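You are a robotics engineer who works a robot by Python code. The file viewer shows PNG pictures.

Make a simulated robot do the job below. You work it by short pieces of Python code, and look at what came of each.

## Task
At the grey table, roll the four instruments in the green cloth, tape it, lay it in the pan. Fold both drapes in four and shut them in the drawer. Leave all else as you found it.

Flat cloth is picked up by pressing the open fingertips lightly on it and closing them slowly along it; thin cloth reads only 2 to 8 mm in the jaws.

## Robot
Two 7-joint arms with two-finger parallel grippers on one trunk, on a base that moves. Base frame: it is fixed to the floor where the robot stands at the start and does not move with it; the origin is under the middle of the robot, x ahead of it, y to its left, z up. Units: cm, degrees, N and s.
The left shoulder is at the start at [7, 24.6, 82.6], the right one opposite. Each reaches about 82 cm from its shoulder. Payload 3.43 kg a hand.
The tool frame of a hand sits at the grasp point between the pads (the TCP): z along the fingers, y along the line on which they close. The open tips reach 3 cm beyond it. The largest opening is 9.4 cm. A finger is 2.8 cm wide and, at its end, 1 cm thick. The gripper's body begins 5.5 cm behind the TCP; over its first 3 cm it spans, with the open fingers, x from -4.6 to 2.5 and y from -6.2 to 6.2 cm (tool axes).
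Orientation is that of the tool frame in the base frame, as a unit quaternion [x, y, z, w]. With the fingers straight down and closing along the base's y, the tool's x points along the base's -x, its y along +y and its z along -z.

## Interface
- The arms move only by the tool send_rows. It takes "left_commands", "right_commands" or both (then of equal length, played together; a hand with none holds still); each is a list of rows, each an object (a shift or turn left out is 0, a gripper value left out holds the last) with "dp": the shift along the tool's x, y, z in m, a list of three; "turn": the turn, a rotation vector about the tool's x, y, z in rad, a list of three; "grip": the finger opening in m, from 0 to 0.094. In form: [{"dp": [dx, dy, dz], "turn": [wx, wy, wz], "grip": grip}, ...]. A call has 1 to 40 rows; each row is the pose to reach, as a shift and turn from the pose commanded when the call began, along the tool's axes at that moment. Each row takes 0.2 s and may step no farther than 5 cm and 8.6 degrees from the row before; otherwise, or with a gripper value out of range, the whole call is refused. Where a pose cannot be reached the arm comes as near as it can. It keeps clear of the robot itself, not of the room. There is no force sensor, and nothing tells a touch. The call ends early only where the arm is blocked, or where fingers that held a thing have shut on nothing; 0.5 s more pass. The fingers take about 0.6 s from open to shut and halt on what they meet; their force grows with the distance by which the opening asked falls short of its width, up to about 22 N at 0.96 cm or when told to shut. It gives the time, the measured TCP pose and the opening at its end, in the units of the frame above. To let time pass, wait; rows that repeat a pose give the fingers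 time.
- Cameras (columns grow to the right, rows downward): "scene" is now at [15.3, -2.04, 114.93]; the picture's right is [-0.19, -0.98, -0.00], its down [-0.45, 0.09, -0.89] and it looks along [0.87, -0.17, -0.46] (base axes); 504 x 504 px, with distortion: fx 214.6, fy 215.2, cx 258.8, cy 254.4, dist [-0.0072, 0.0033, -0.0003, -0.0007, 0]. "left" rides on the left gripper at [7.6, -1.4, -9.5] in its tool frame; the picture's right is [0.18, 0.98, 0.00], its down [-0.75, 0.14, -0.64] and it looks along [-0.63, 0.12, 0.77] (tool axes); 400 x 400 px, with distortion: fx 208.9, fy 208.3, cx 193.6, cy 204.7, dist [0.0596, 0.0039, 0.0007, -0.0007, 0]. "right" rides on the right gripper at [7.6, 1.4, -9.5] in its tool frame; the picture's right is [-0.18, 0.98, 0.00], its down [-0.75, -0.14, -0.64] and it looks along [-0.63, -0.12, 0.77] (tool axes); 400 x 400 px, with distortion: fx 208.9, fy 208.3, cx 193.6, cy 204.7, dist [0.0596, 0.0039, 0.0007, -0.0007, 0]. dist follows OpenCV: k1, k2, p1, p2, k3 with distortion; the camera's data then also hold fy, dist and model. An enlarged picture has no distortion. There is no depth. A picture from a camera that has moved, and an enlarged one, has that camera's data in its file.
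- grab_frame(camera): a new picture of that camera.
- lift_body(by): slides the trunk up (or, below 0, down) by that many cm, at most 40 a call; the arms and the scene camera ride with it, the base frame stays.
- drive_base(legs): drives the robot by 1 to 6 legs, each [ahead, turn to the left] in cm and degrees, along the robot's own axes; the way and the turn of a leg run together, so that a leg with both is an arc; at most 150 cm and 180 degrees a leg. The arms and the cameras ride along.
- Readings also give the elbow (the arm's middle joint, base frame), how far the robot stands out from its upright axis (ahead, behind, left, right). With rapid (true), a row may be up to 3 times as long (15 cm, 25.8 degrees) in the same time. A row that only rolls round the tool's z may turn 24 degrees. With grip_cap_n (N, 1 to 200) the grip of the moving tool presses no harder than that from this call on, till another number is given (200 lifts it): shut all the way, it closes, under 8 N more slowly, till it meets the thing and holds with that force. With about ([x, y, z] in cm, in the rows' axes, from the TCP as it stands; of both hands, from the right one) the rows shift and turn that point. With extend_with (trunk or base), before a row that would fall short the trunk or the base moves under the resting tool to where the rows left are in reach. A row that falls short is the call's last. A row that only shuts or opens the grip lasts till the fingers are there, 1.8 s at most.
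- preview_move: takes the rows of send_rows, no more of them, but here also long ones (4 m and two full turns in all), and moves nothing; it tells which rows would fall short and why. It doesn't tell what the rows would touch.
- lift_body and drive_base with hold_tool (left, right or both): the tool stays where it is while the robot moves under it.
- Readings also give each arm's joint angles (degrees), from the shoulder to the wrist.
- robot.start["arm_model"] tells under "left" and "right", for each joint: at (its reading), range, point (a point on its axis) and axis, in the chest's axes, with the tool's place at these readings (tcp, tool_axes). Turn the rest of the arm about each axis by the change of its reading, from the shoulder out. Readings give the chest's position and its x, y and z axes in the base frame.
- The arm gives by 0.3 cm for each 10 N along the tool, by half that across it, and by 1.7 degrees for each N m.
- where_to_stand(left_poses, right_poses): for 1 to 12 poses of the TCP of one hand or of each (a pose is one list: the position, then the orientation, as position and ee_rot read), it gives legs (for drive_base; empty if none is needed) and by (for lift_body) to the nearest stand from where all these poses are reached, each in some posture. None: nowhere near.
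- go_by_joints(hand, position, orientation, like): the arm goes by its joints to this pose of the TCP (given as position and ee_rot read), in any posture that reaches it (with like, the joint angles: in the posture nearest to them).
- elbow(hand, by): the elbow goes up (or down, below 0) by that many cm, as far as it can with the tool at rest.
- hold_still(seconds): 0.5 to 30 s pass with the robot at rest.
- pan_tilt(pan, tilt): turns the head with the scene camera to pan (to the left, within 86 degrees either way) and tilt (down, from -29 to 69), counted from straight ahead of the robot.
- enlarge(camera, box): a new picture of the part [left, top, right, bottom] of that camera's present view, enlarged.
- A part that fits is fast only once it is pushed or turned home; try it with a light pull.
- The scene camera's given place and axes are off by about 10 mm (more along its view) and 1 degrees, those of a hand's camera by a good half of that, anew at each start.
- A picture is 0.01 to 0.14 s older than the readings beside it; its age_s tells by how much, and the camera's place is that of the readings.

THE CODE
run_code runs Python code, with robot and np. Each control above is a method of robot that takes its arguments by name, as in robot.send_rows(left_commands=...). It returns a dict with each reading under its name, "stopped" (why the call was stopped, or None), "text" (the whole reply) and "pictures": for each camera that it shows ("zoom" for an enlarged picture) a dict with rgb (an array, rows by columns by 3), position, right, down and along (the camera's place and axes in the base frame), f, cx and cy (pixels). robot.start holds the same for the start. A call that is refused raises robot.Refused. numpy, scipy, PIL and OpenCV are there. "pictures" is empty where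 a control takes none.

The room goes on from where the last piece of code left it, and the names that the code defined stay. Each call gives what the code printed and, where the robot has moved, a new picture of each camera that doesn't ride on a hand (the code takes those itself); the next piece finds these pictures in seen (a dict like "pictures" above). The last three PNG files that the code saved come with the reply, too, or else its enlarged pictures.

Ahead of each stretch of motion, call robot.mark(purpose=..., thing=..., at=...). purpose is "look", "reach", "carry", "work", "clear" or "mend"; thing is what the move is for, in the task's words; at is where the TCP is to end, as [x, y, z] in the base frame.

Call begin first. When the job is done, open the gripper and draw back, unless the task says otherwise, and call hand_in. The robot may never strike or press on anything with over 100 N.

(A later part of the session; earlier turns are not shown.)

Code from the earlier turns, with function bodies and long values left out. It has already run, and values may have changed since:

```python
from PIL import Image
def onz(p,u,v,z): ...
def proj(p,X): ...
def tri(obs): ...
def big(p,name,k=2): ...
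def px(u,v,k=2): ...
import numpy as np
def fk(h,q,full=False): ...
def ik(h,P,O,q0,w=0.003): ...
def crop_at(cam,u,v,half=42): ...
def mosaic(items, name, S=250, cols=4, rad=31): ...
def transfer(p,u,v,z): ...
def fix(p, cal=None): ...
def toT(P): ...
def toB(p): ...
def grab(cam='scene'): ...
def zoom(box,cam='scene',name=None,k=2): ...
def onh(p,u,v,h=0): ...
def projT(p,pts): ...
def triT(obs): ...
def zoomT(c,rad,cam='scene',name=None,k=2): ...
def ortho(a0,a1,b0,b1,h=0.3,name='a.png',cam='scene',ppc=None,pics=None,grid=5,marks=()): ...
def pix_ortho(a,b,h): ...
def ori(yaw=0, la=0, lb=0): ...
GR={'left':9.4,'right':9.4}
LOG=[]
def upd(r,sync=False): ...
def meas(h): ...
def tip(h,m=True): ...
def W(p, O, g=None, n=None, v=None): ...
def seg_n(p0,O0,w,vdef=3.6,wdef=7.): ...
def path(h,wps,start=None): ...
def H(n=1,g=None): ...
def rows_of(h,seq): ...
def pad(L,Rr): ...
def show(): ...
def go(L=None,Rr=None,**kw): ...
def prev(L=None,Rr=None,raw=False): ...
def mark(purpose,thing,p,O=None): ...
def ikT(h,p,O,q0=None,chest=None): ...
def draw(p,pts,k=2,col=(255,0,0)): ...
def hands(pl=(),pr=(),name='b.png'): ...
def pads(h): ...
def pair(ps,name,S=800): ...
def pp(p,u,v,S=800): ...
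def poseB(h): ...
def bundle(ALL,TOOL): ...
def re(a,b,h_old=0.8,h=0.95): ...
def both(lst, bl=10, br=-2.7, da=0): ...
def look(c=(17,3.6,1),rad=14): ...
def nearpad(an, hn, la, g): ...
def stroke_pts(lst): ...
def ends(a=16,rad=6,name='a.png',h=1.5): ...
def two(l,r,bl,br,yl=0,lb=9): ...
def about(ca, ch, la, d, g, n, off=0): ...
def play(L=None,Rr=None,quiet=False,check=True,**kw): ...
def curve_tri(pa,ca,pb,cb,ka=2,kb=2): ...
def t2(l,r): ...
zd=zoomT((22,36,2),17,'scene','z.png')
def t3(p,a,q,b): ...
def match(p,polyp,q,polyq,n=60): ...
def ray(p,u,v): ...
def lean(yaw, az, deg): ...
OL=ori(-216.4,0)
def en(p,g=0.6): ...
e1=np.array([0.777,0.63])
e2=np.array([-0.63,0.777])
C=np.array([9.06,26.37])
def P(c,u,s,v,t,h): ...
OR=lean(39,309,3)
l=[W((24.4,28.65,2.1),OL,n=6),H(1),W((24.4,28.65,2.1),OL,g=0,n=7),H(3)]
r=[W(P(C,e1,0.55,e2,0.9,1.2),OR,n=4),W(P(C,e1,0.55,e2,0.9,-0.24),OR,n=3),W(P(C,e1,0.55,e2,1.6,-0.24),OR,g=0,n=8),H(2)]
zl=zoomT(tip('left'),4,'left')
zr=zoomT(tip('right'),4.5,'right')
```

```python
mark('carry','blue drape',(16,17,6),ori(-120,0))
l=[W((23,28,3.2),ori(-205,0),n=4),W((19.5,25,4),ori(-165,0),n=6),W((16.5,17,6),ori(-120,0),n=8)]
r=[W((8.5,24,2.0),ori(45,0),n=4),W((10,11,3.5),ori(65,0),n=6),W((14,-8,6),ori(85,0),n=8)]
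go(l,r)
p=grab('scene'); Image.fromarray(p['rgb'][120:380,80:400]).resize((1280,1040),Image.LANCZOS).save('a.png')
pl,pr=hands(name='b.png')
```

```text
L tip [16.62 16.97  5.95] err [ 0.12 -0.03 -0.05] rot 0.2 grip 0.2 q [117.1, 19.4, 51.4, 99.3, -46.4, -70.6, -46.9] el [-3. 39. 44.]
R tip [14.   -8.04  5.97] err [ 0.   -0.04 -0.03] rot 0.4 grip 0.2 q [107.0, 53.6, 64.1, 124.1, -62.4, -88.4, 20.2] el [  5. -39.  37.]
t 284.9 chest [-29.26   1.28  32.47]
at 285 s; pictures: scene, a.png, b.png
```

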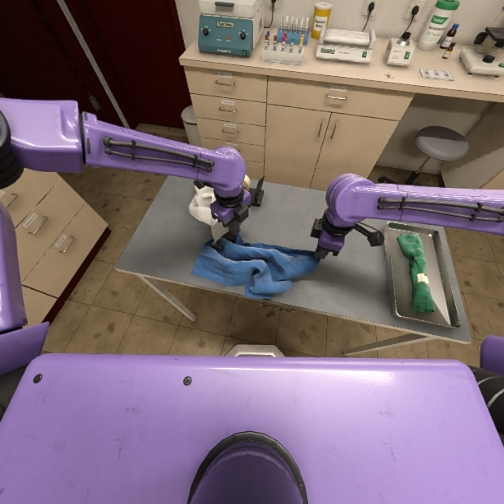

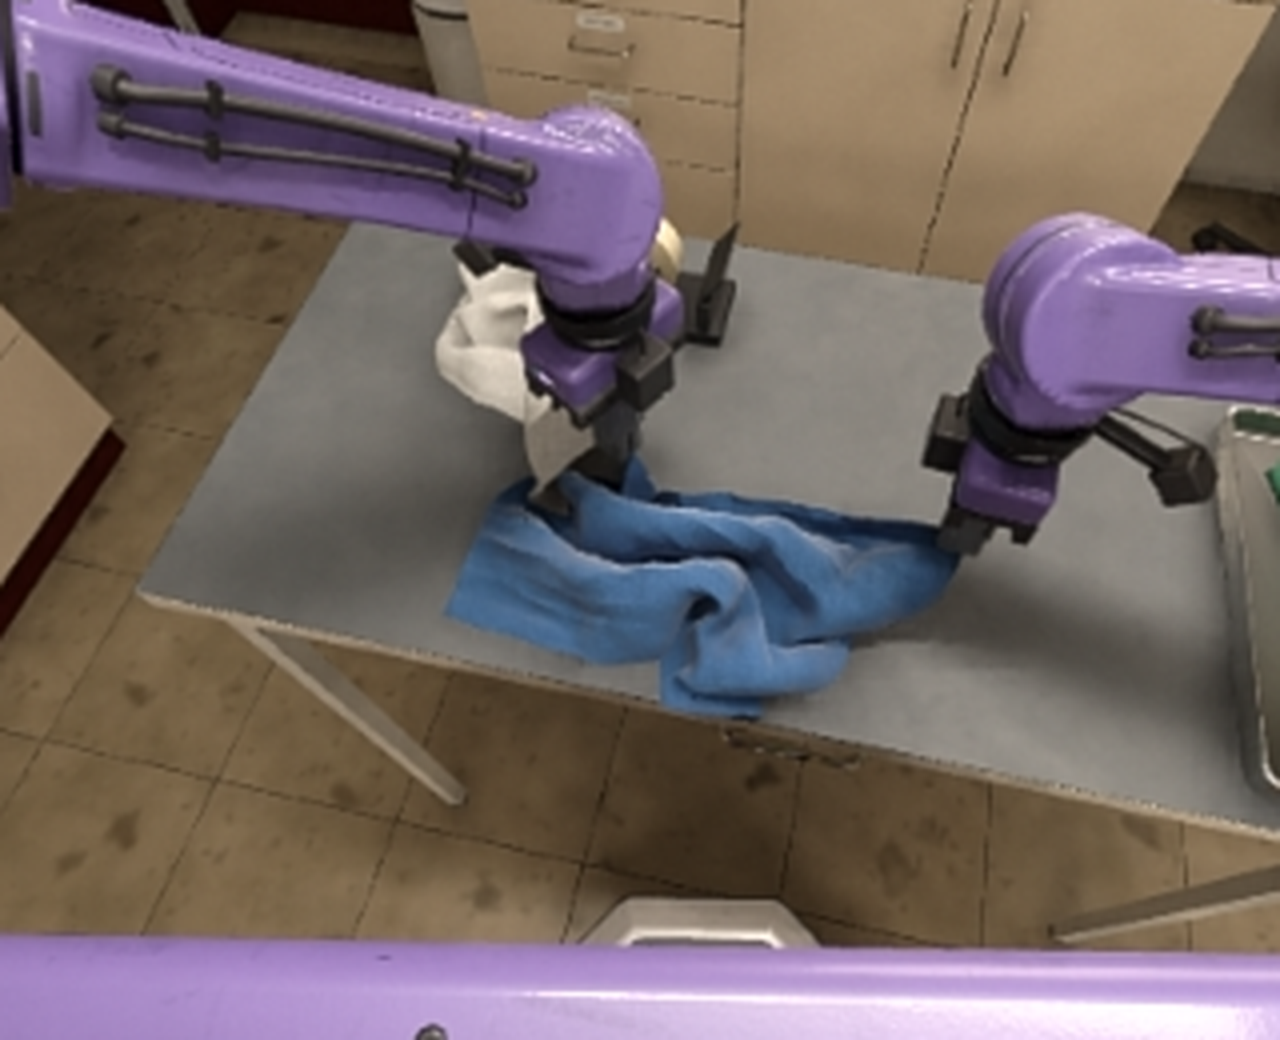

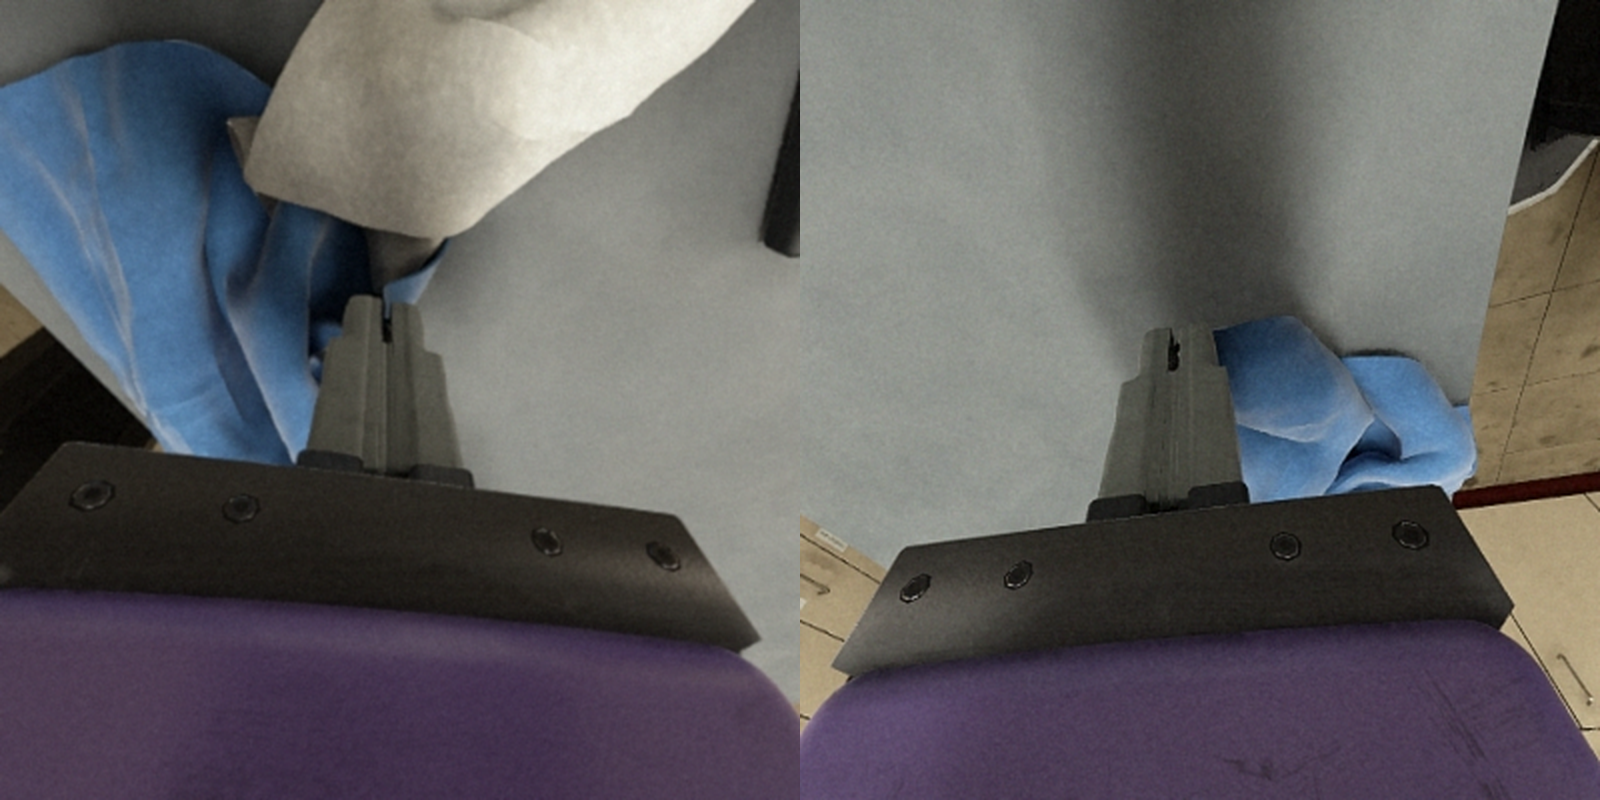

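```python
z=zoomT((12,8,2),22,'scene','z.png')
zl=zoomT((15,20,2),7,'left','c.png')
```

```text
at 285 s; pictures: z.png, c.png
```

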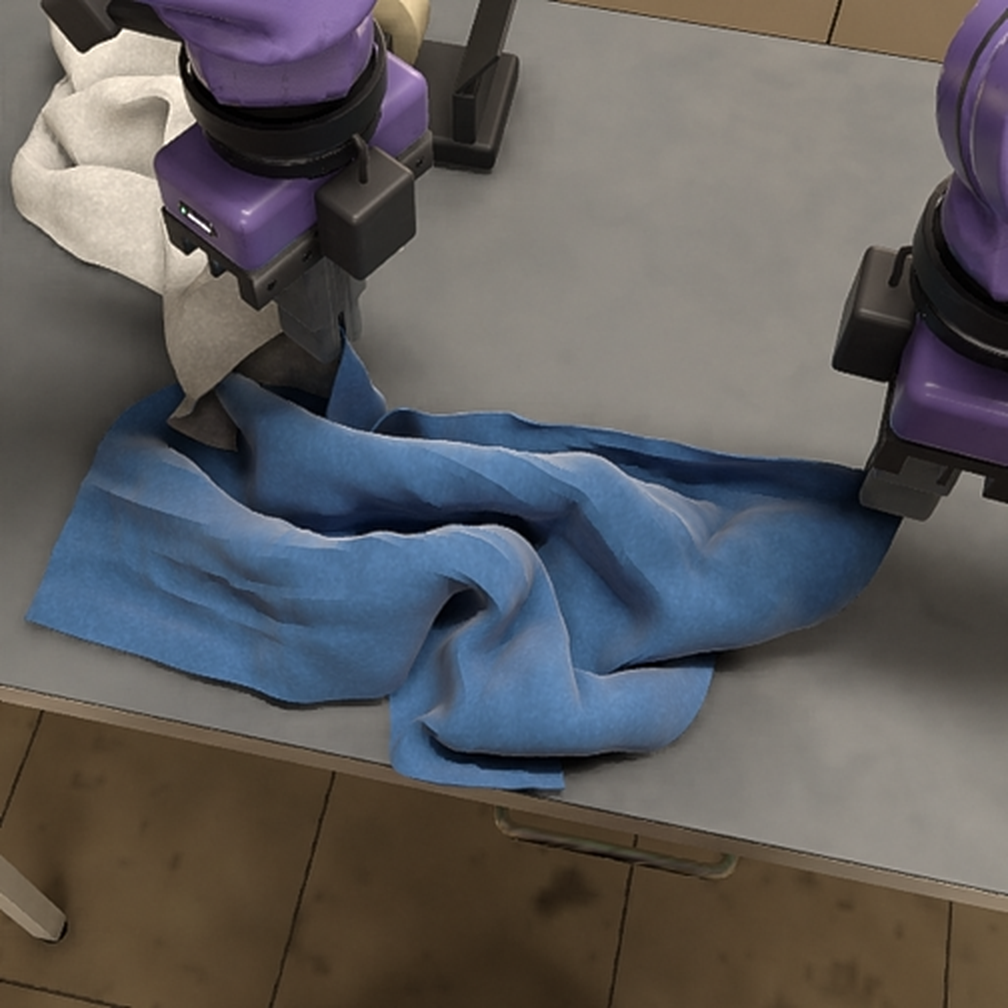

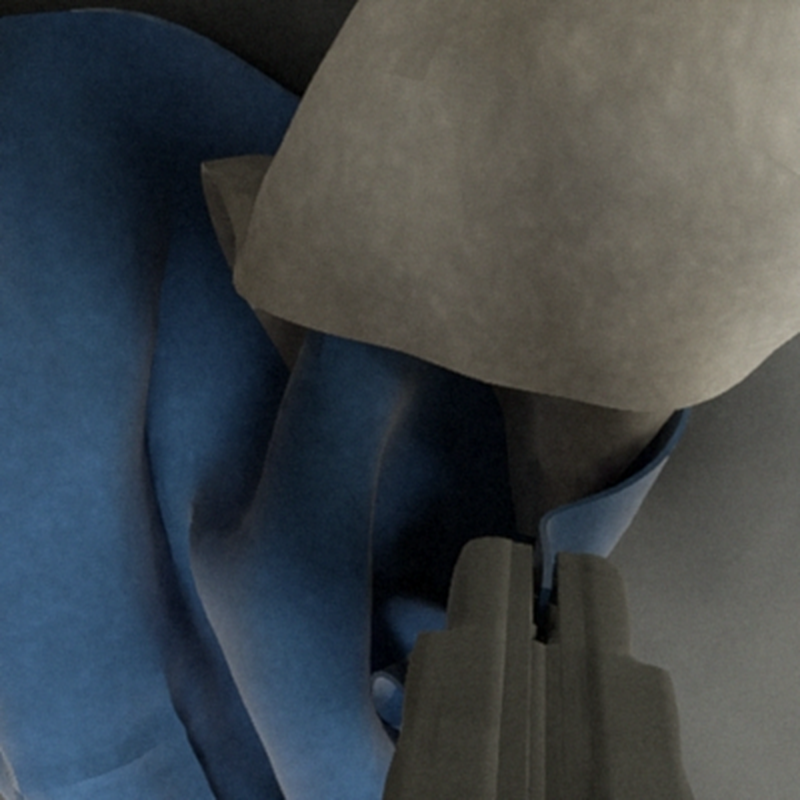

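```python
OL=ori(-90,0);OR=ori(90,0)
mark('carry','blue drape',(16,14,28),OL)
go([W((16.5,15.5,15),ori(-100,0),n=5),W((16,14,28),OL,n=6)],[W((15,-11.5,15),OR,n=5),W((16,-14,28),OR,n=6)])
z=zoomT((16,4,14),28,'scene','z.png')
pl,pr=hands(name='b.png')
```

```text
L tip [16.16 13.89 27.92] err [ 0.16 -0.11 -0.08] rot 0.1 grip 0.2 q [141.6, 14.9, 55.9, 90.1, -11.0, -95.0, -17.9] el [-9. 35. 54.]
R tip [ 16.05 -14.02  27.94] err [ 0.05 -0.02 -0.06] rot 0.3 grip 0.2 q [134.7, 60.4, 70.1, 115.2, -20.4, -122.4, 16.5] el [ -1. -42.  43.]
t 288.0 chest [-29.24   1.28  32.39]
at 289 s; pictures: scene, z.png, b.png
```

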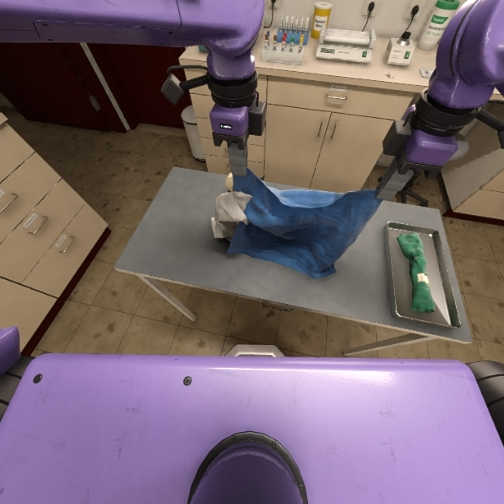

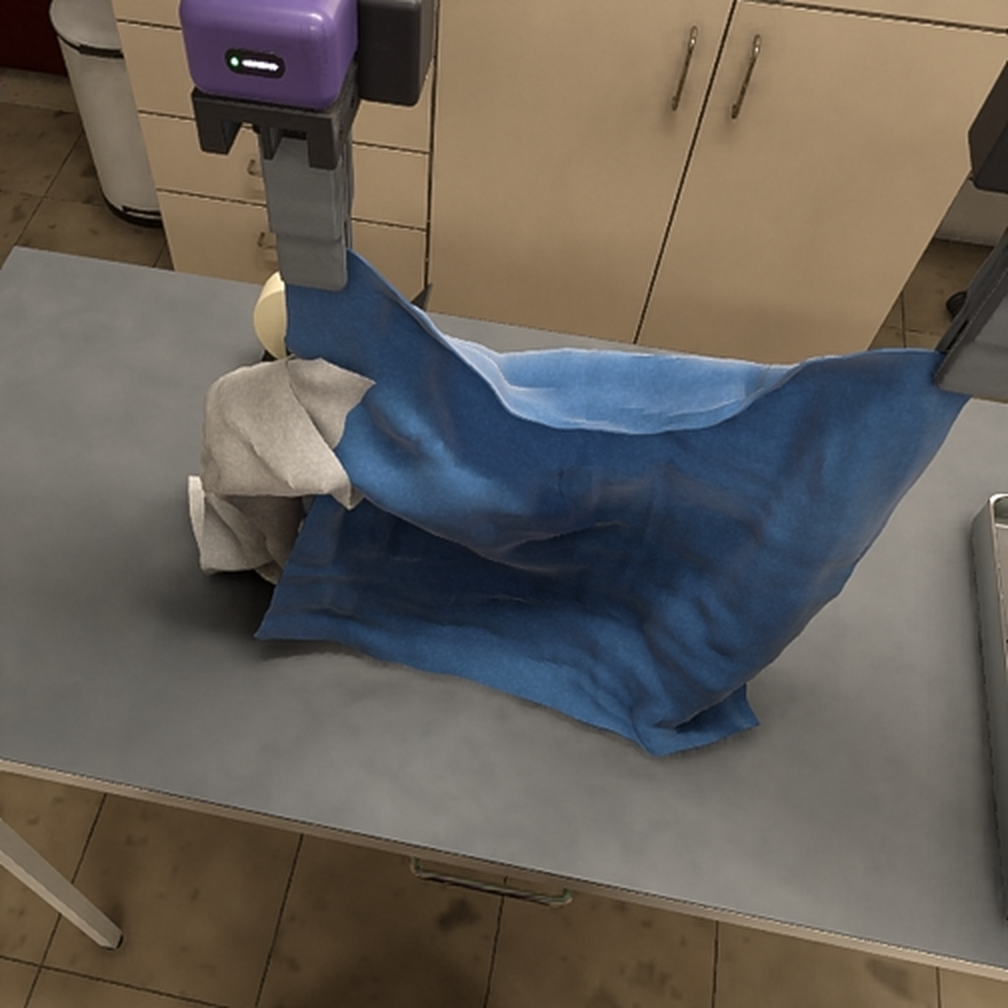

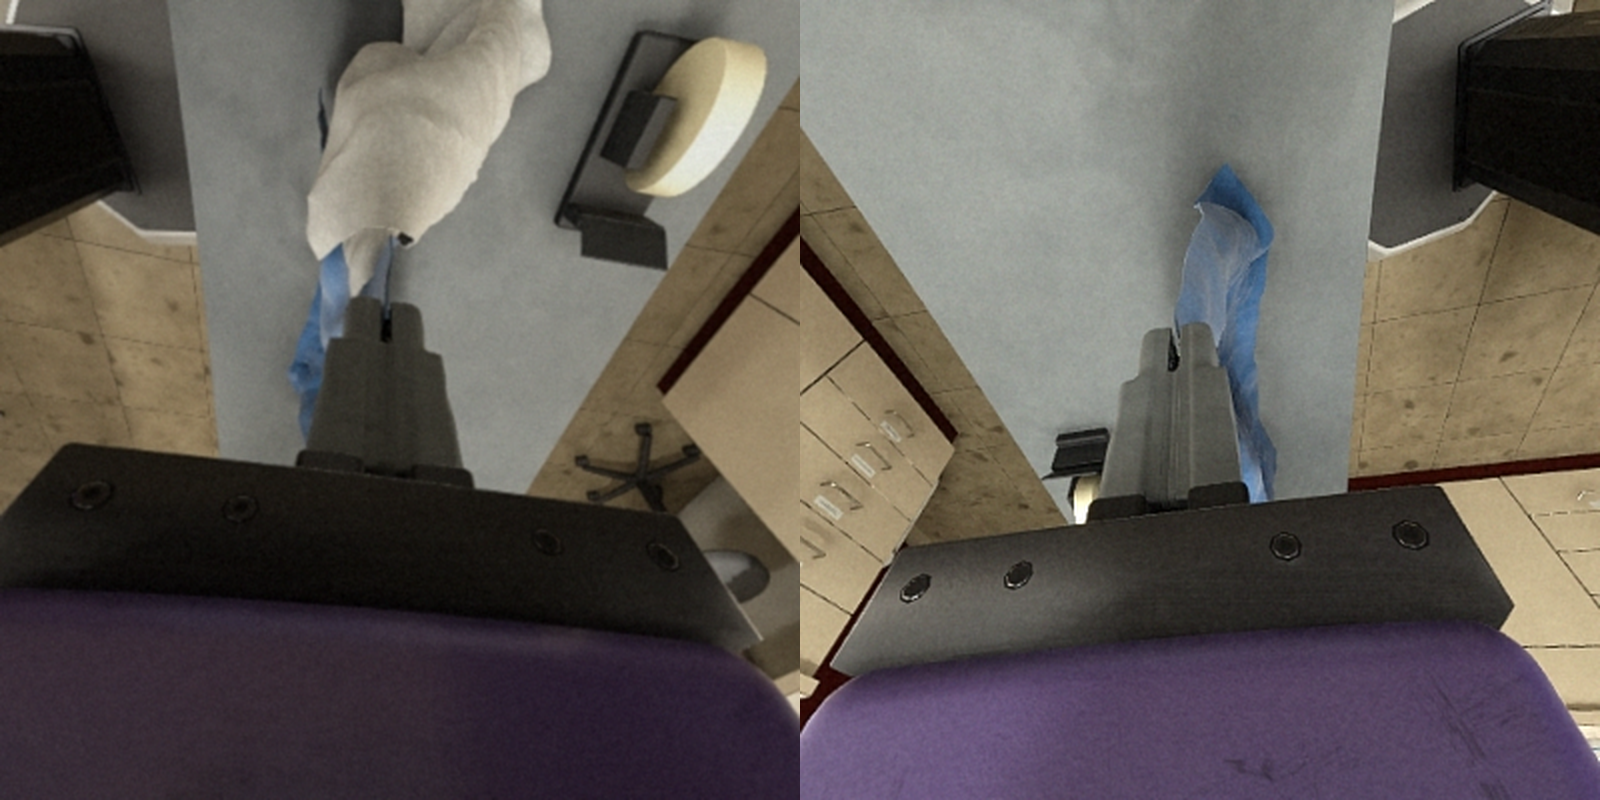

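```python
z=zoomT((15,14,19),8,'scene','z.png')
zl=zoomT((15,14,19),6,'left','c.png')
```

```text
at 289 s; pictures: z.png, c.png
```

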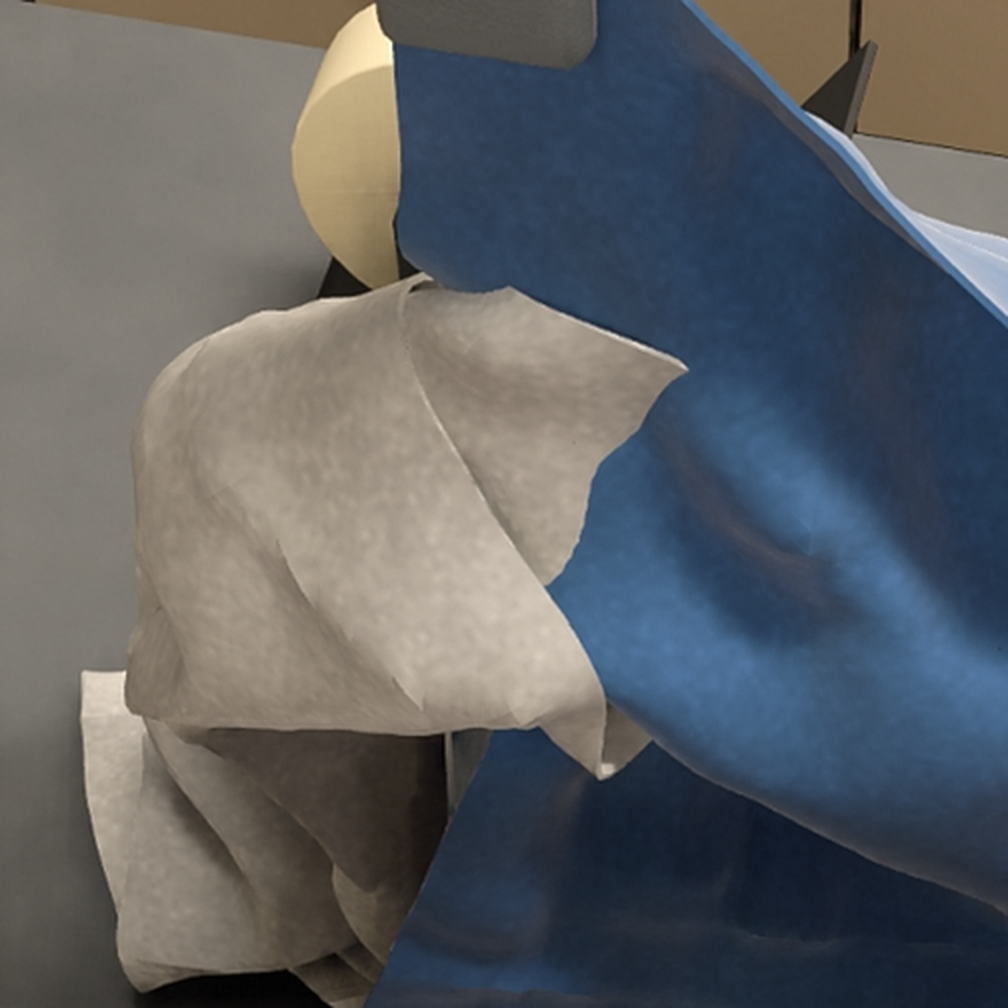

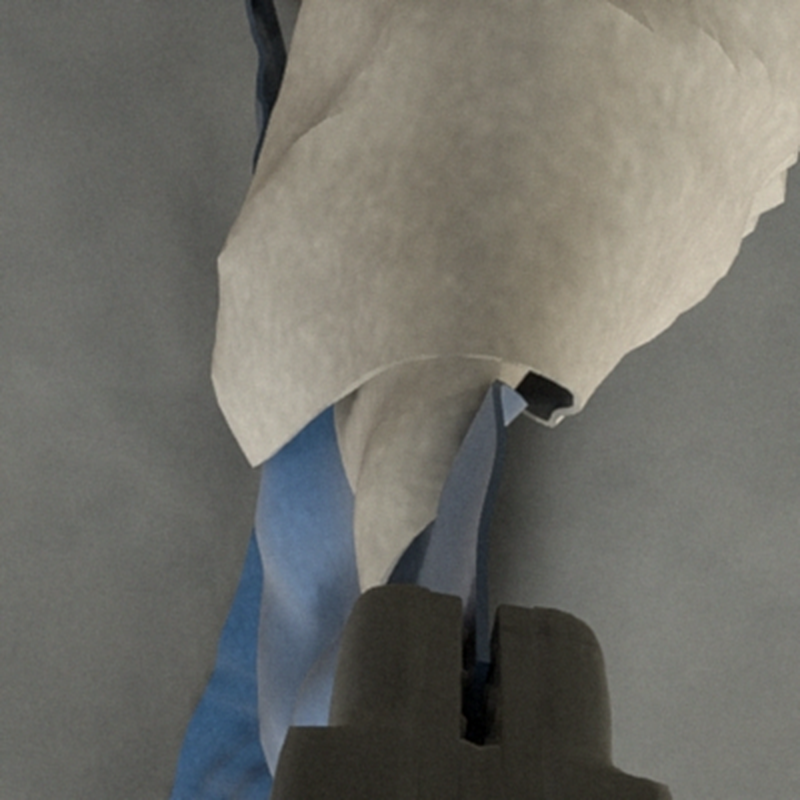

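```python
mark('mend','blue drape (shed the white one)',(17,27,38),OL)
go([W((17,27,38),OL,n=7)],[W((17,-3,38),OR,n=7)])
z=zoomT((16,14,20),30,'scene','z.png')
pl,pr=hands(name='b.png')
```

```text
L tip [17.12 26.89 37.95] err [ 0.12 -0.11 -0.05] rot 0.3 grip 0.2 q [147.5, 25.5, 51.8, 78.6, -0.8, -118.0, -23.3] el [-13.  40.  54.]
R tip [17.05 -2.99 37.91] err [ 0.05  0.01 -0.09] rot 0.3 grip 0.2 q [139.7, 33.9, 72.8, 91.3, -4.6, -126.7, 21.3] el [  2. -32.  51.]
t 292.0 chest [-29.25   1.25  32.34]
at 293 s; pictures: scene, z.png, b.png
```

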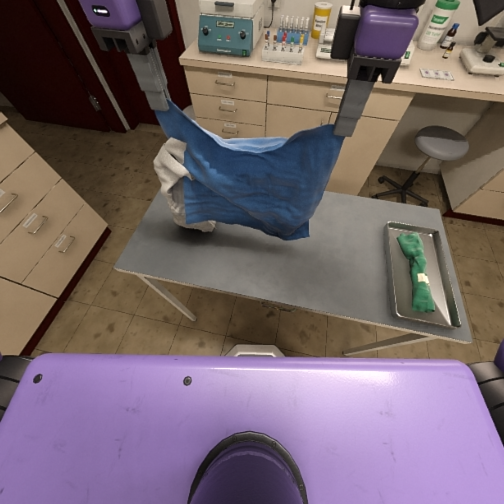

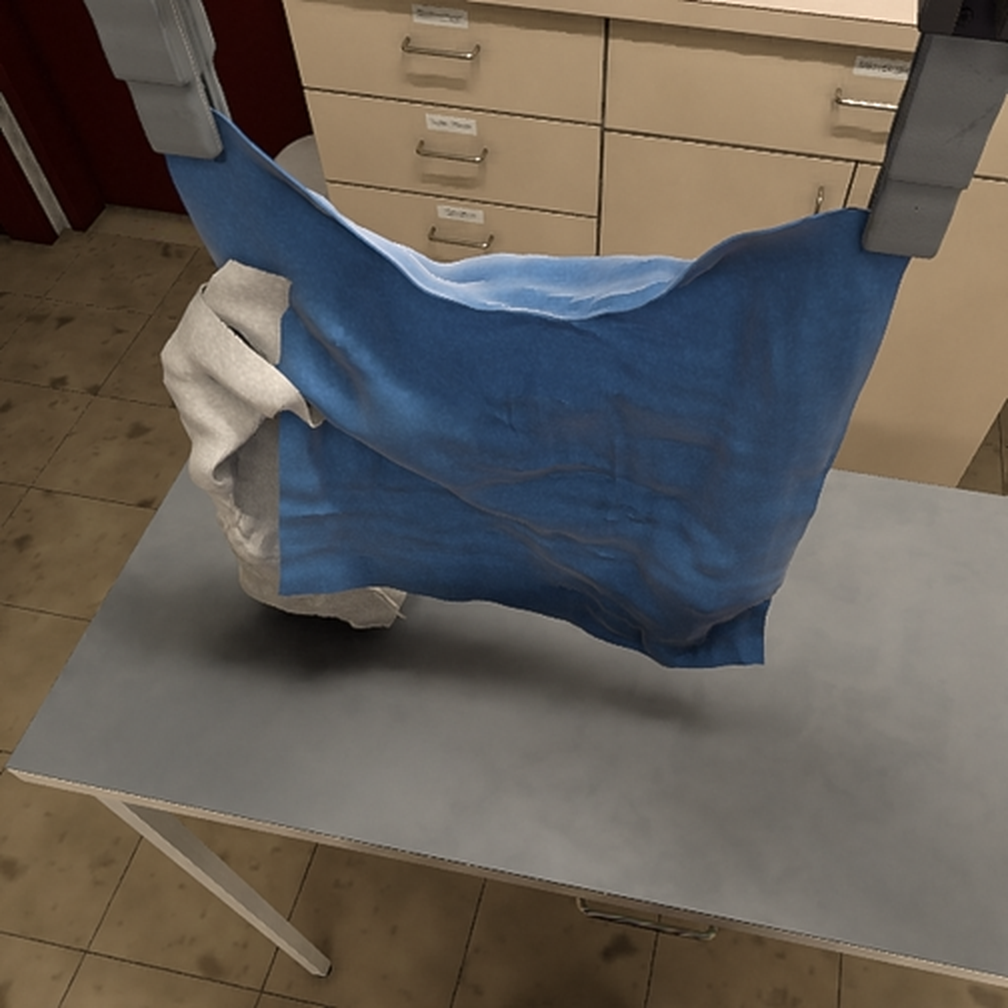

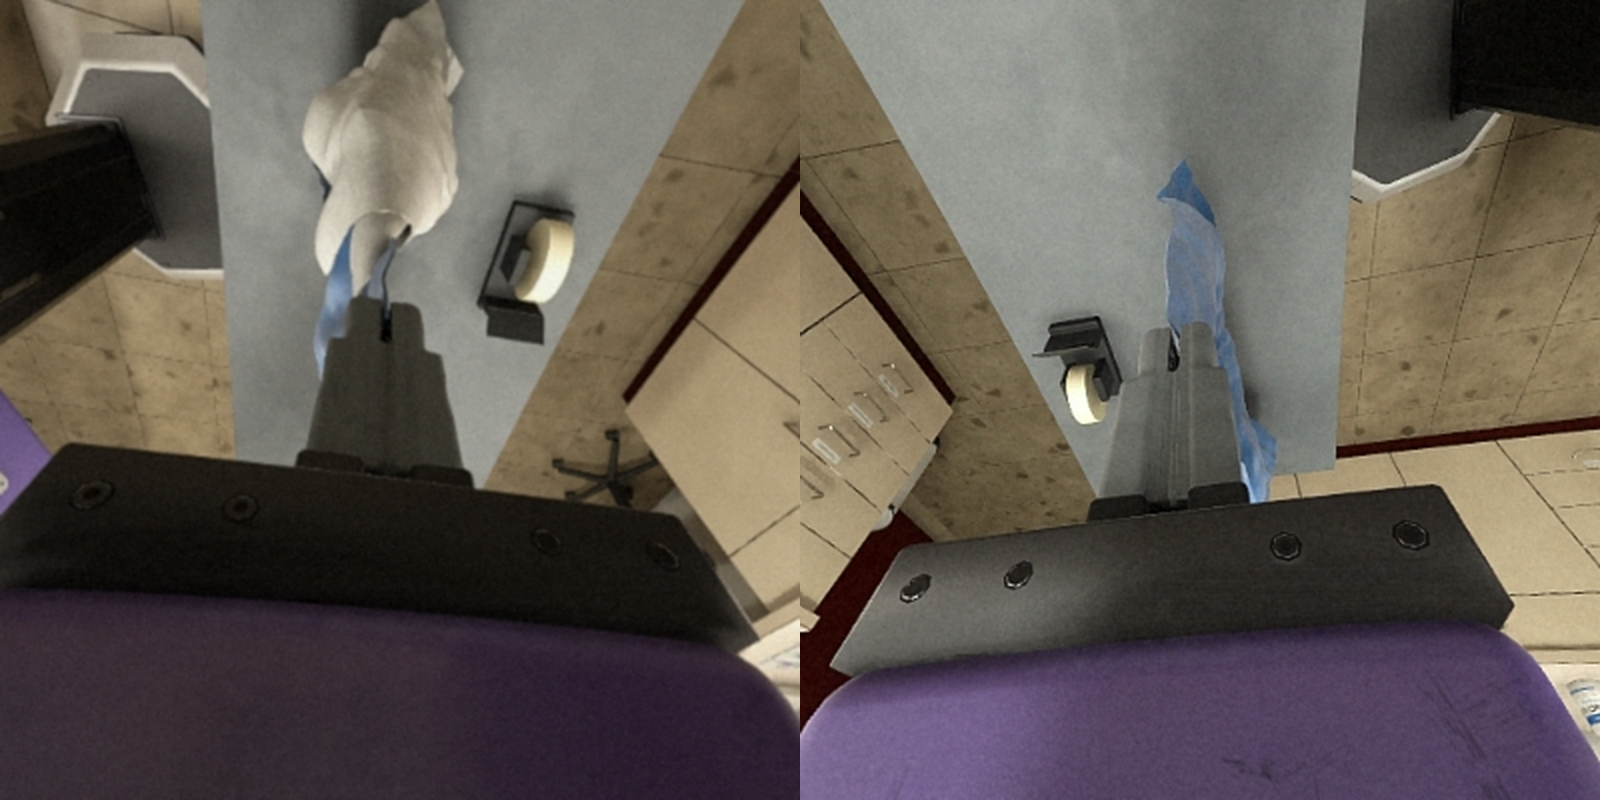

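```python
def sh(b,O,hs): return [W((17,b,h),O,n=1) for h in hs]
hs=[30,30,42,42,30,30,42,42,30,30,42,42,38]
go(sh(27.5,OL,hs),sh(-3.5,OR,hs),rapid=True)
z=zoomT((16,14,20),30,'scene','z.png')
pl,pr=hands(name='b.png')
```

```text
L tip [17.27 27.44 37.87] err [ 0.27 -0.06 -0.13] rot 0.2 grip 0.2 q [147.6, 25.5, 50.8, 78.2, -0.6, -118.0, -24.3] el [-13.  40.  54.]
R tip [17.22 -3.42 37.89] err [ 0.22  0.08 -0.11] rot 0.2 grip 0.2 q [140.2, 34.4, 71.9, 91.4, -4.3, -126.7, 20.6] el [  2. -32.  51.]
t 296.9 chest [-29.23   1.29  32.42]
at 298 s; pictures: scene, z.png, b.png
```

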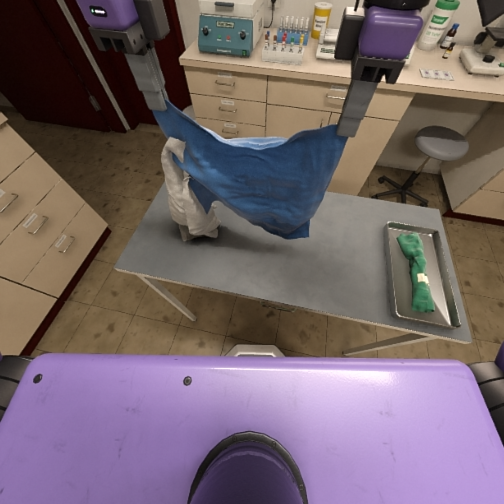

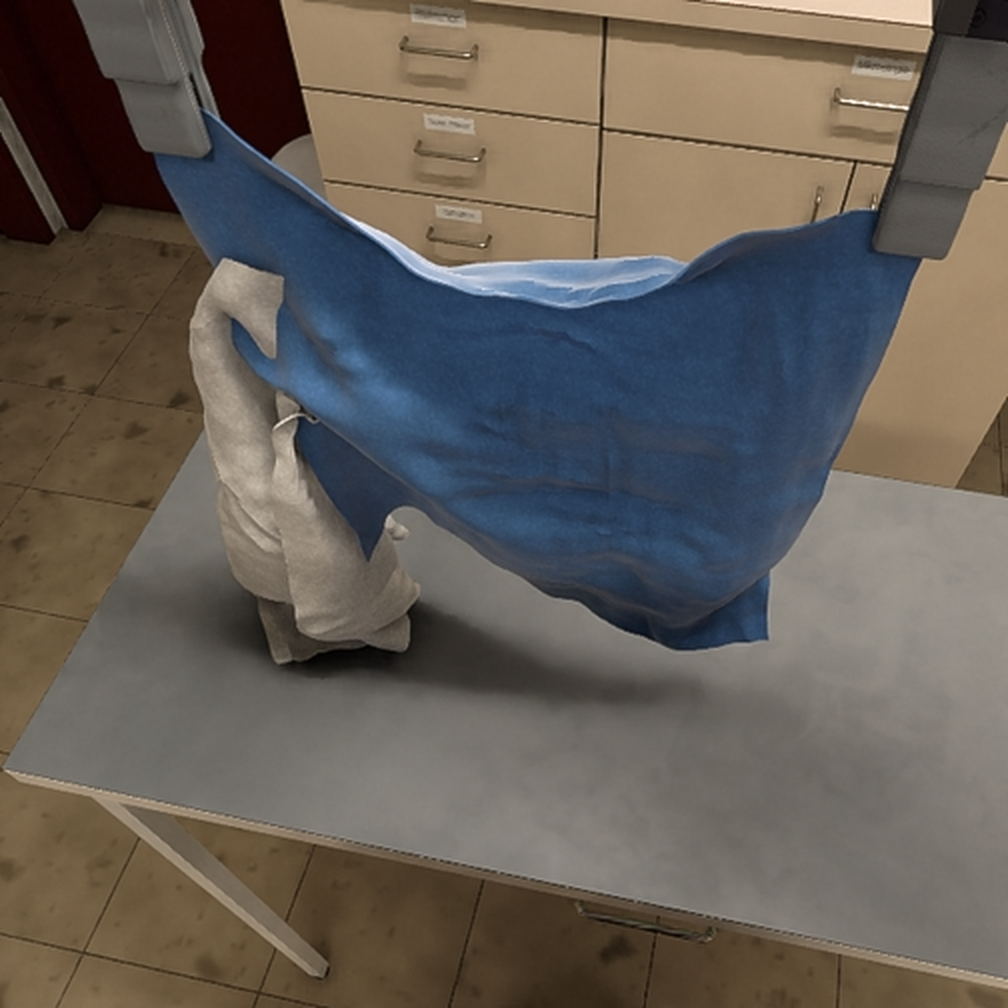

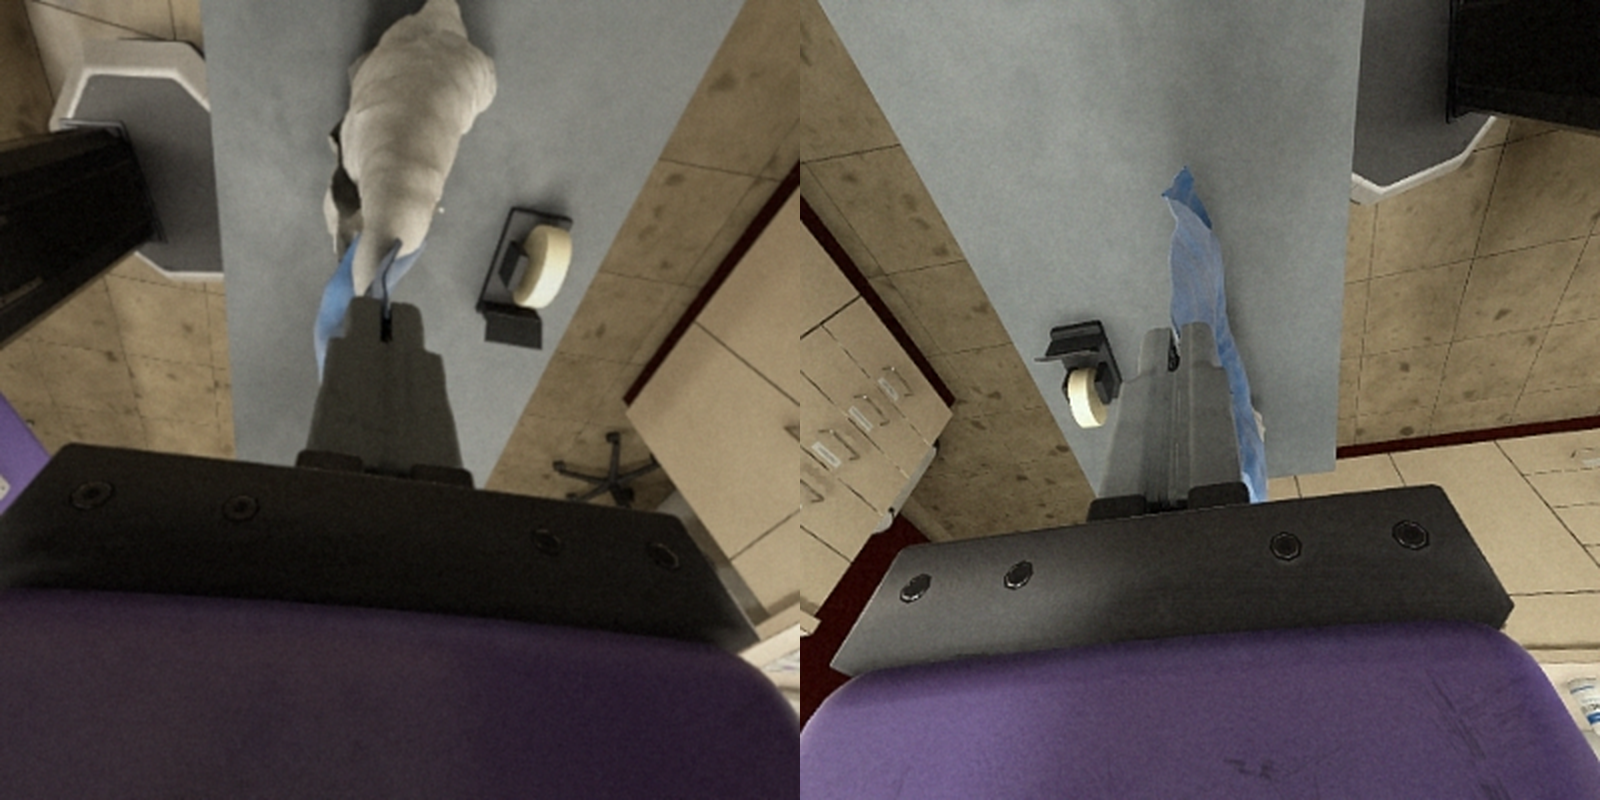

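```python
z1=zoomT((16,27,29),5,'scene'); z2=zoomT((16,27,29),4,'left'); pair([en(z1,0.75),en(z2,0.75)],'c.png')
z=zoomT((16,27,16),14,'scene','z.png')
```

```text
at 298 s; pictures: c.png, z.png
```

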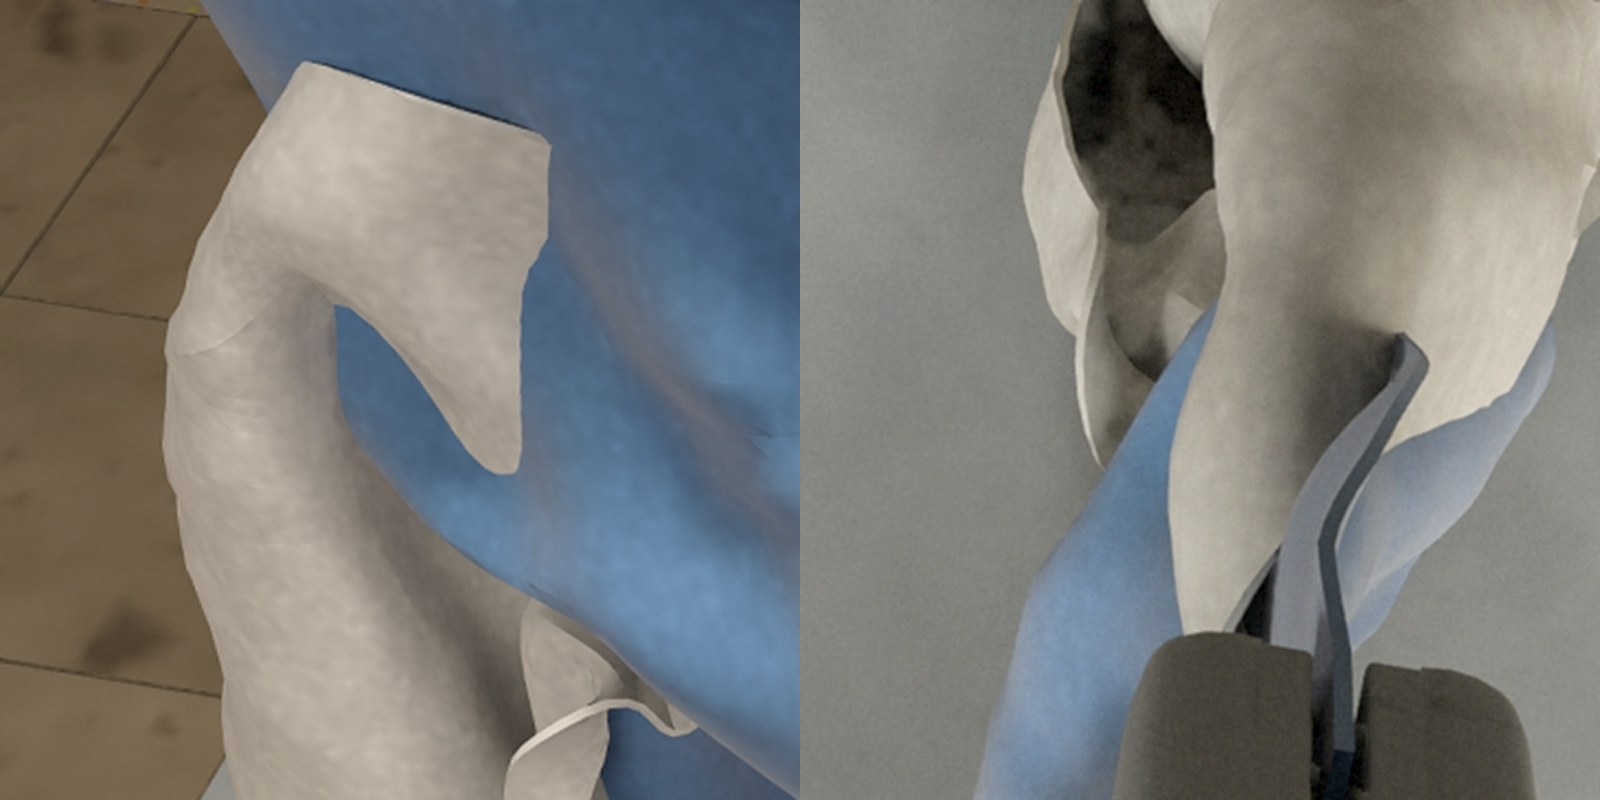

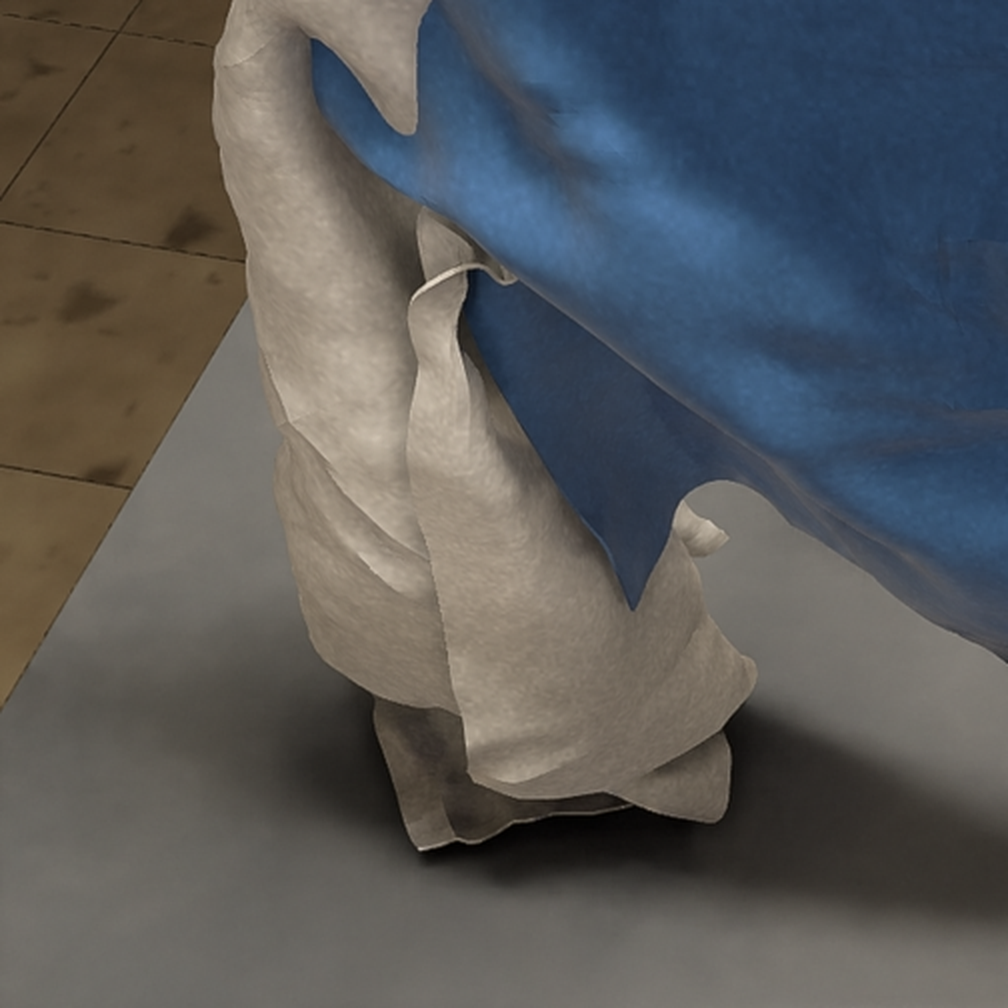

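```python
z=zoomT((16,0,18),22,'scene'); zr=zoomT((16,-2,8),9,'right'); pair([z,zr],'c.png')
```

```text
at 298 s; pictures: c.png
```

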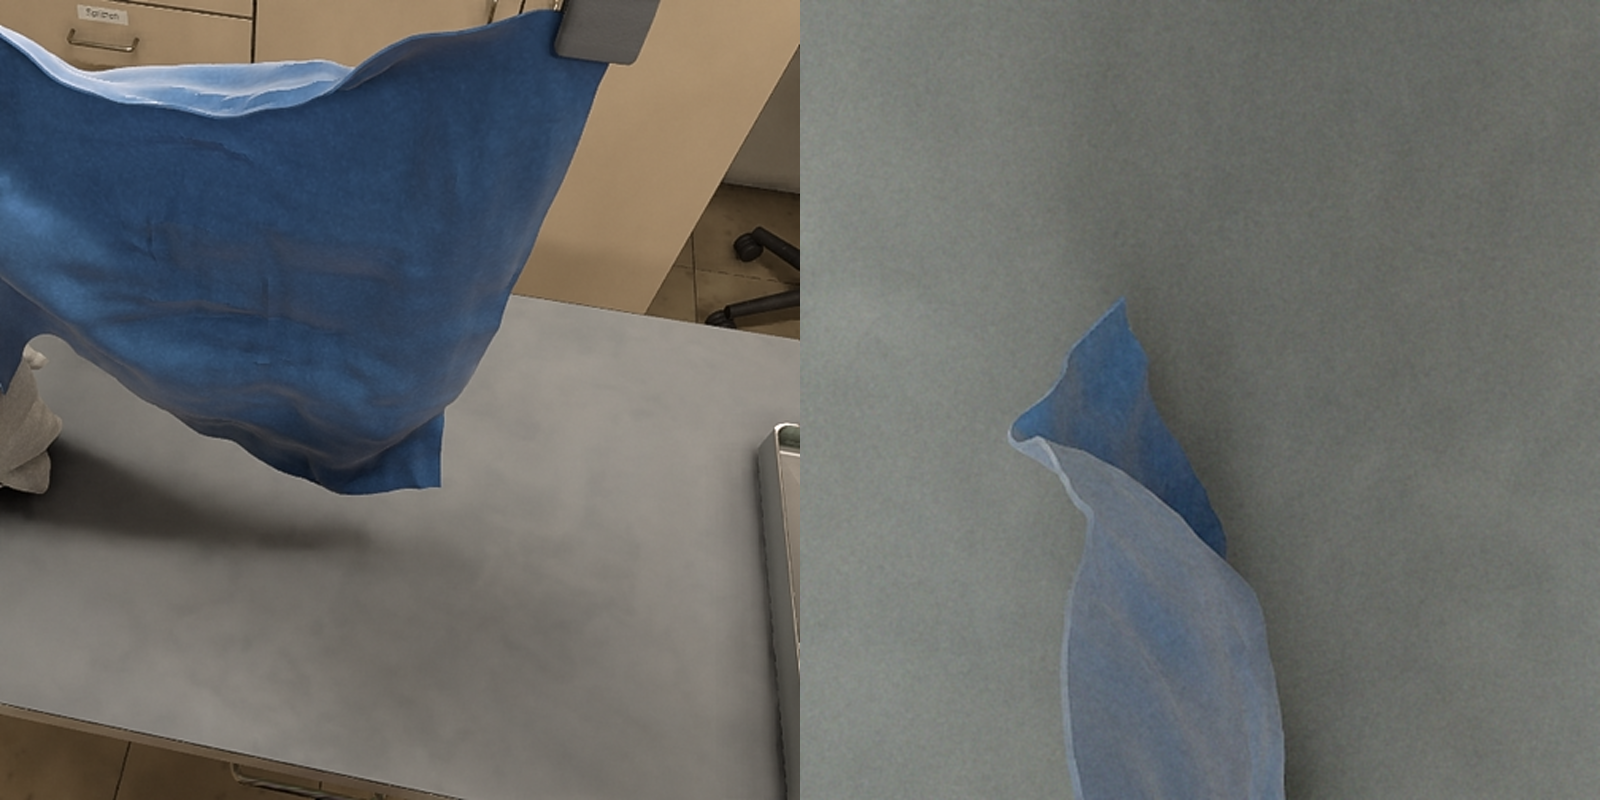

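```python
def t4(p,a,q,b):
    x=triT([(p,*pp(p,*a)),(q,*pp(q,*b))]); return np.round(x[0],2),x[1]
print(t4(z,(441,487),zr,(1123-800,298)))
def ona(p,u,v,a):
    A=np.array(onh(p,u,v,0));B=np.array(onh(p,u,v,10));t=(a-A[0])/(B[0]-A[0]);return A+t*(B-A)
for uv in [(555,12),(415,35),(345,85),(220,117),(120,100),(0,30),(610,63),(560,190),(500,330),(445,410),(345,494),(220,437)]: print(uv,ona(z,*pp(z,*uv),16.5))
```

```text
(array([17.3 , -4.26,  8.82]), [0.02, 0.02])
(555, 12) [16.5  -1.62 39.21]
(415, 35) [16.5   3.02 37.74]
(345, 85) [16.5   5.33 35.43]
(220, 117) [16.5  10.35 33.24]
(120, 100) [16.5  14.67 33.34]
(0, 30) [16.5  19.48 35.66]
(610, 63) [16.5  -4.08 37.71]
(560, 190) [16.5  -4.11 32.22]
(500, 330) [16.5  -3.91 23.92]
(445, 410) [16.5  -2.68 17.28]
(345, 494) [16.5   1.68  7.25]
(220, 437) [16.5  10.15 11.02]
at 298 s; pictures: none, as the robot has not moved
```

```python
mark('carry','blue drape',(27,11,2),OL)
def both(pts,d=31):
    return [W((a,b,h),OL,n=n) for a,b,h,n in pts],[W((a,b-d,h),OR,n=n) for a,b,h,n in pts]
go(*both([(9,27,39,4),(7,18,30,5),(26,11.5,5,11),(27,11,2,3)]))
z=zoomT((15,5,2),30,'scene','z.png')
pl,pr=hands(name='b.png')
```

```text
L tip [27.14 10.91  1.94] err [ 0.14 -0.09 -0.06] rot 0.3 grip 0.2 q [102.8, -3.5, 50.1, 59.1, -33.6, -76.1, -29.7] el [ 2. 28. 37.]
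R tip [ 27.07 -20.04   1.87] err [ 0.07 -0.04 -0.13] rot 0.2 grip 0.2 q [101.4, 59.5, 62.1, 97.9, -61.9, -84.8, -17.9] el [  3. -41.  34.]
t 304.2 chest [-29.27   1.26  32.36]
at 304 s; pictures: scene, z.png, b.png
```

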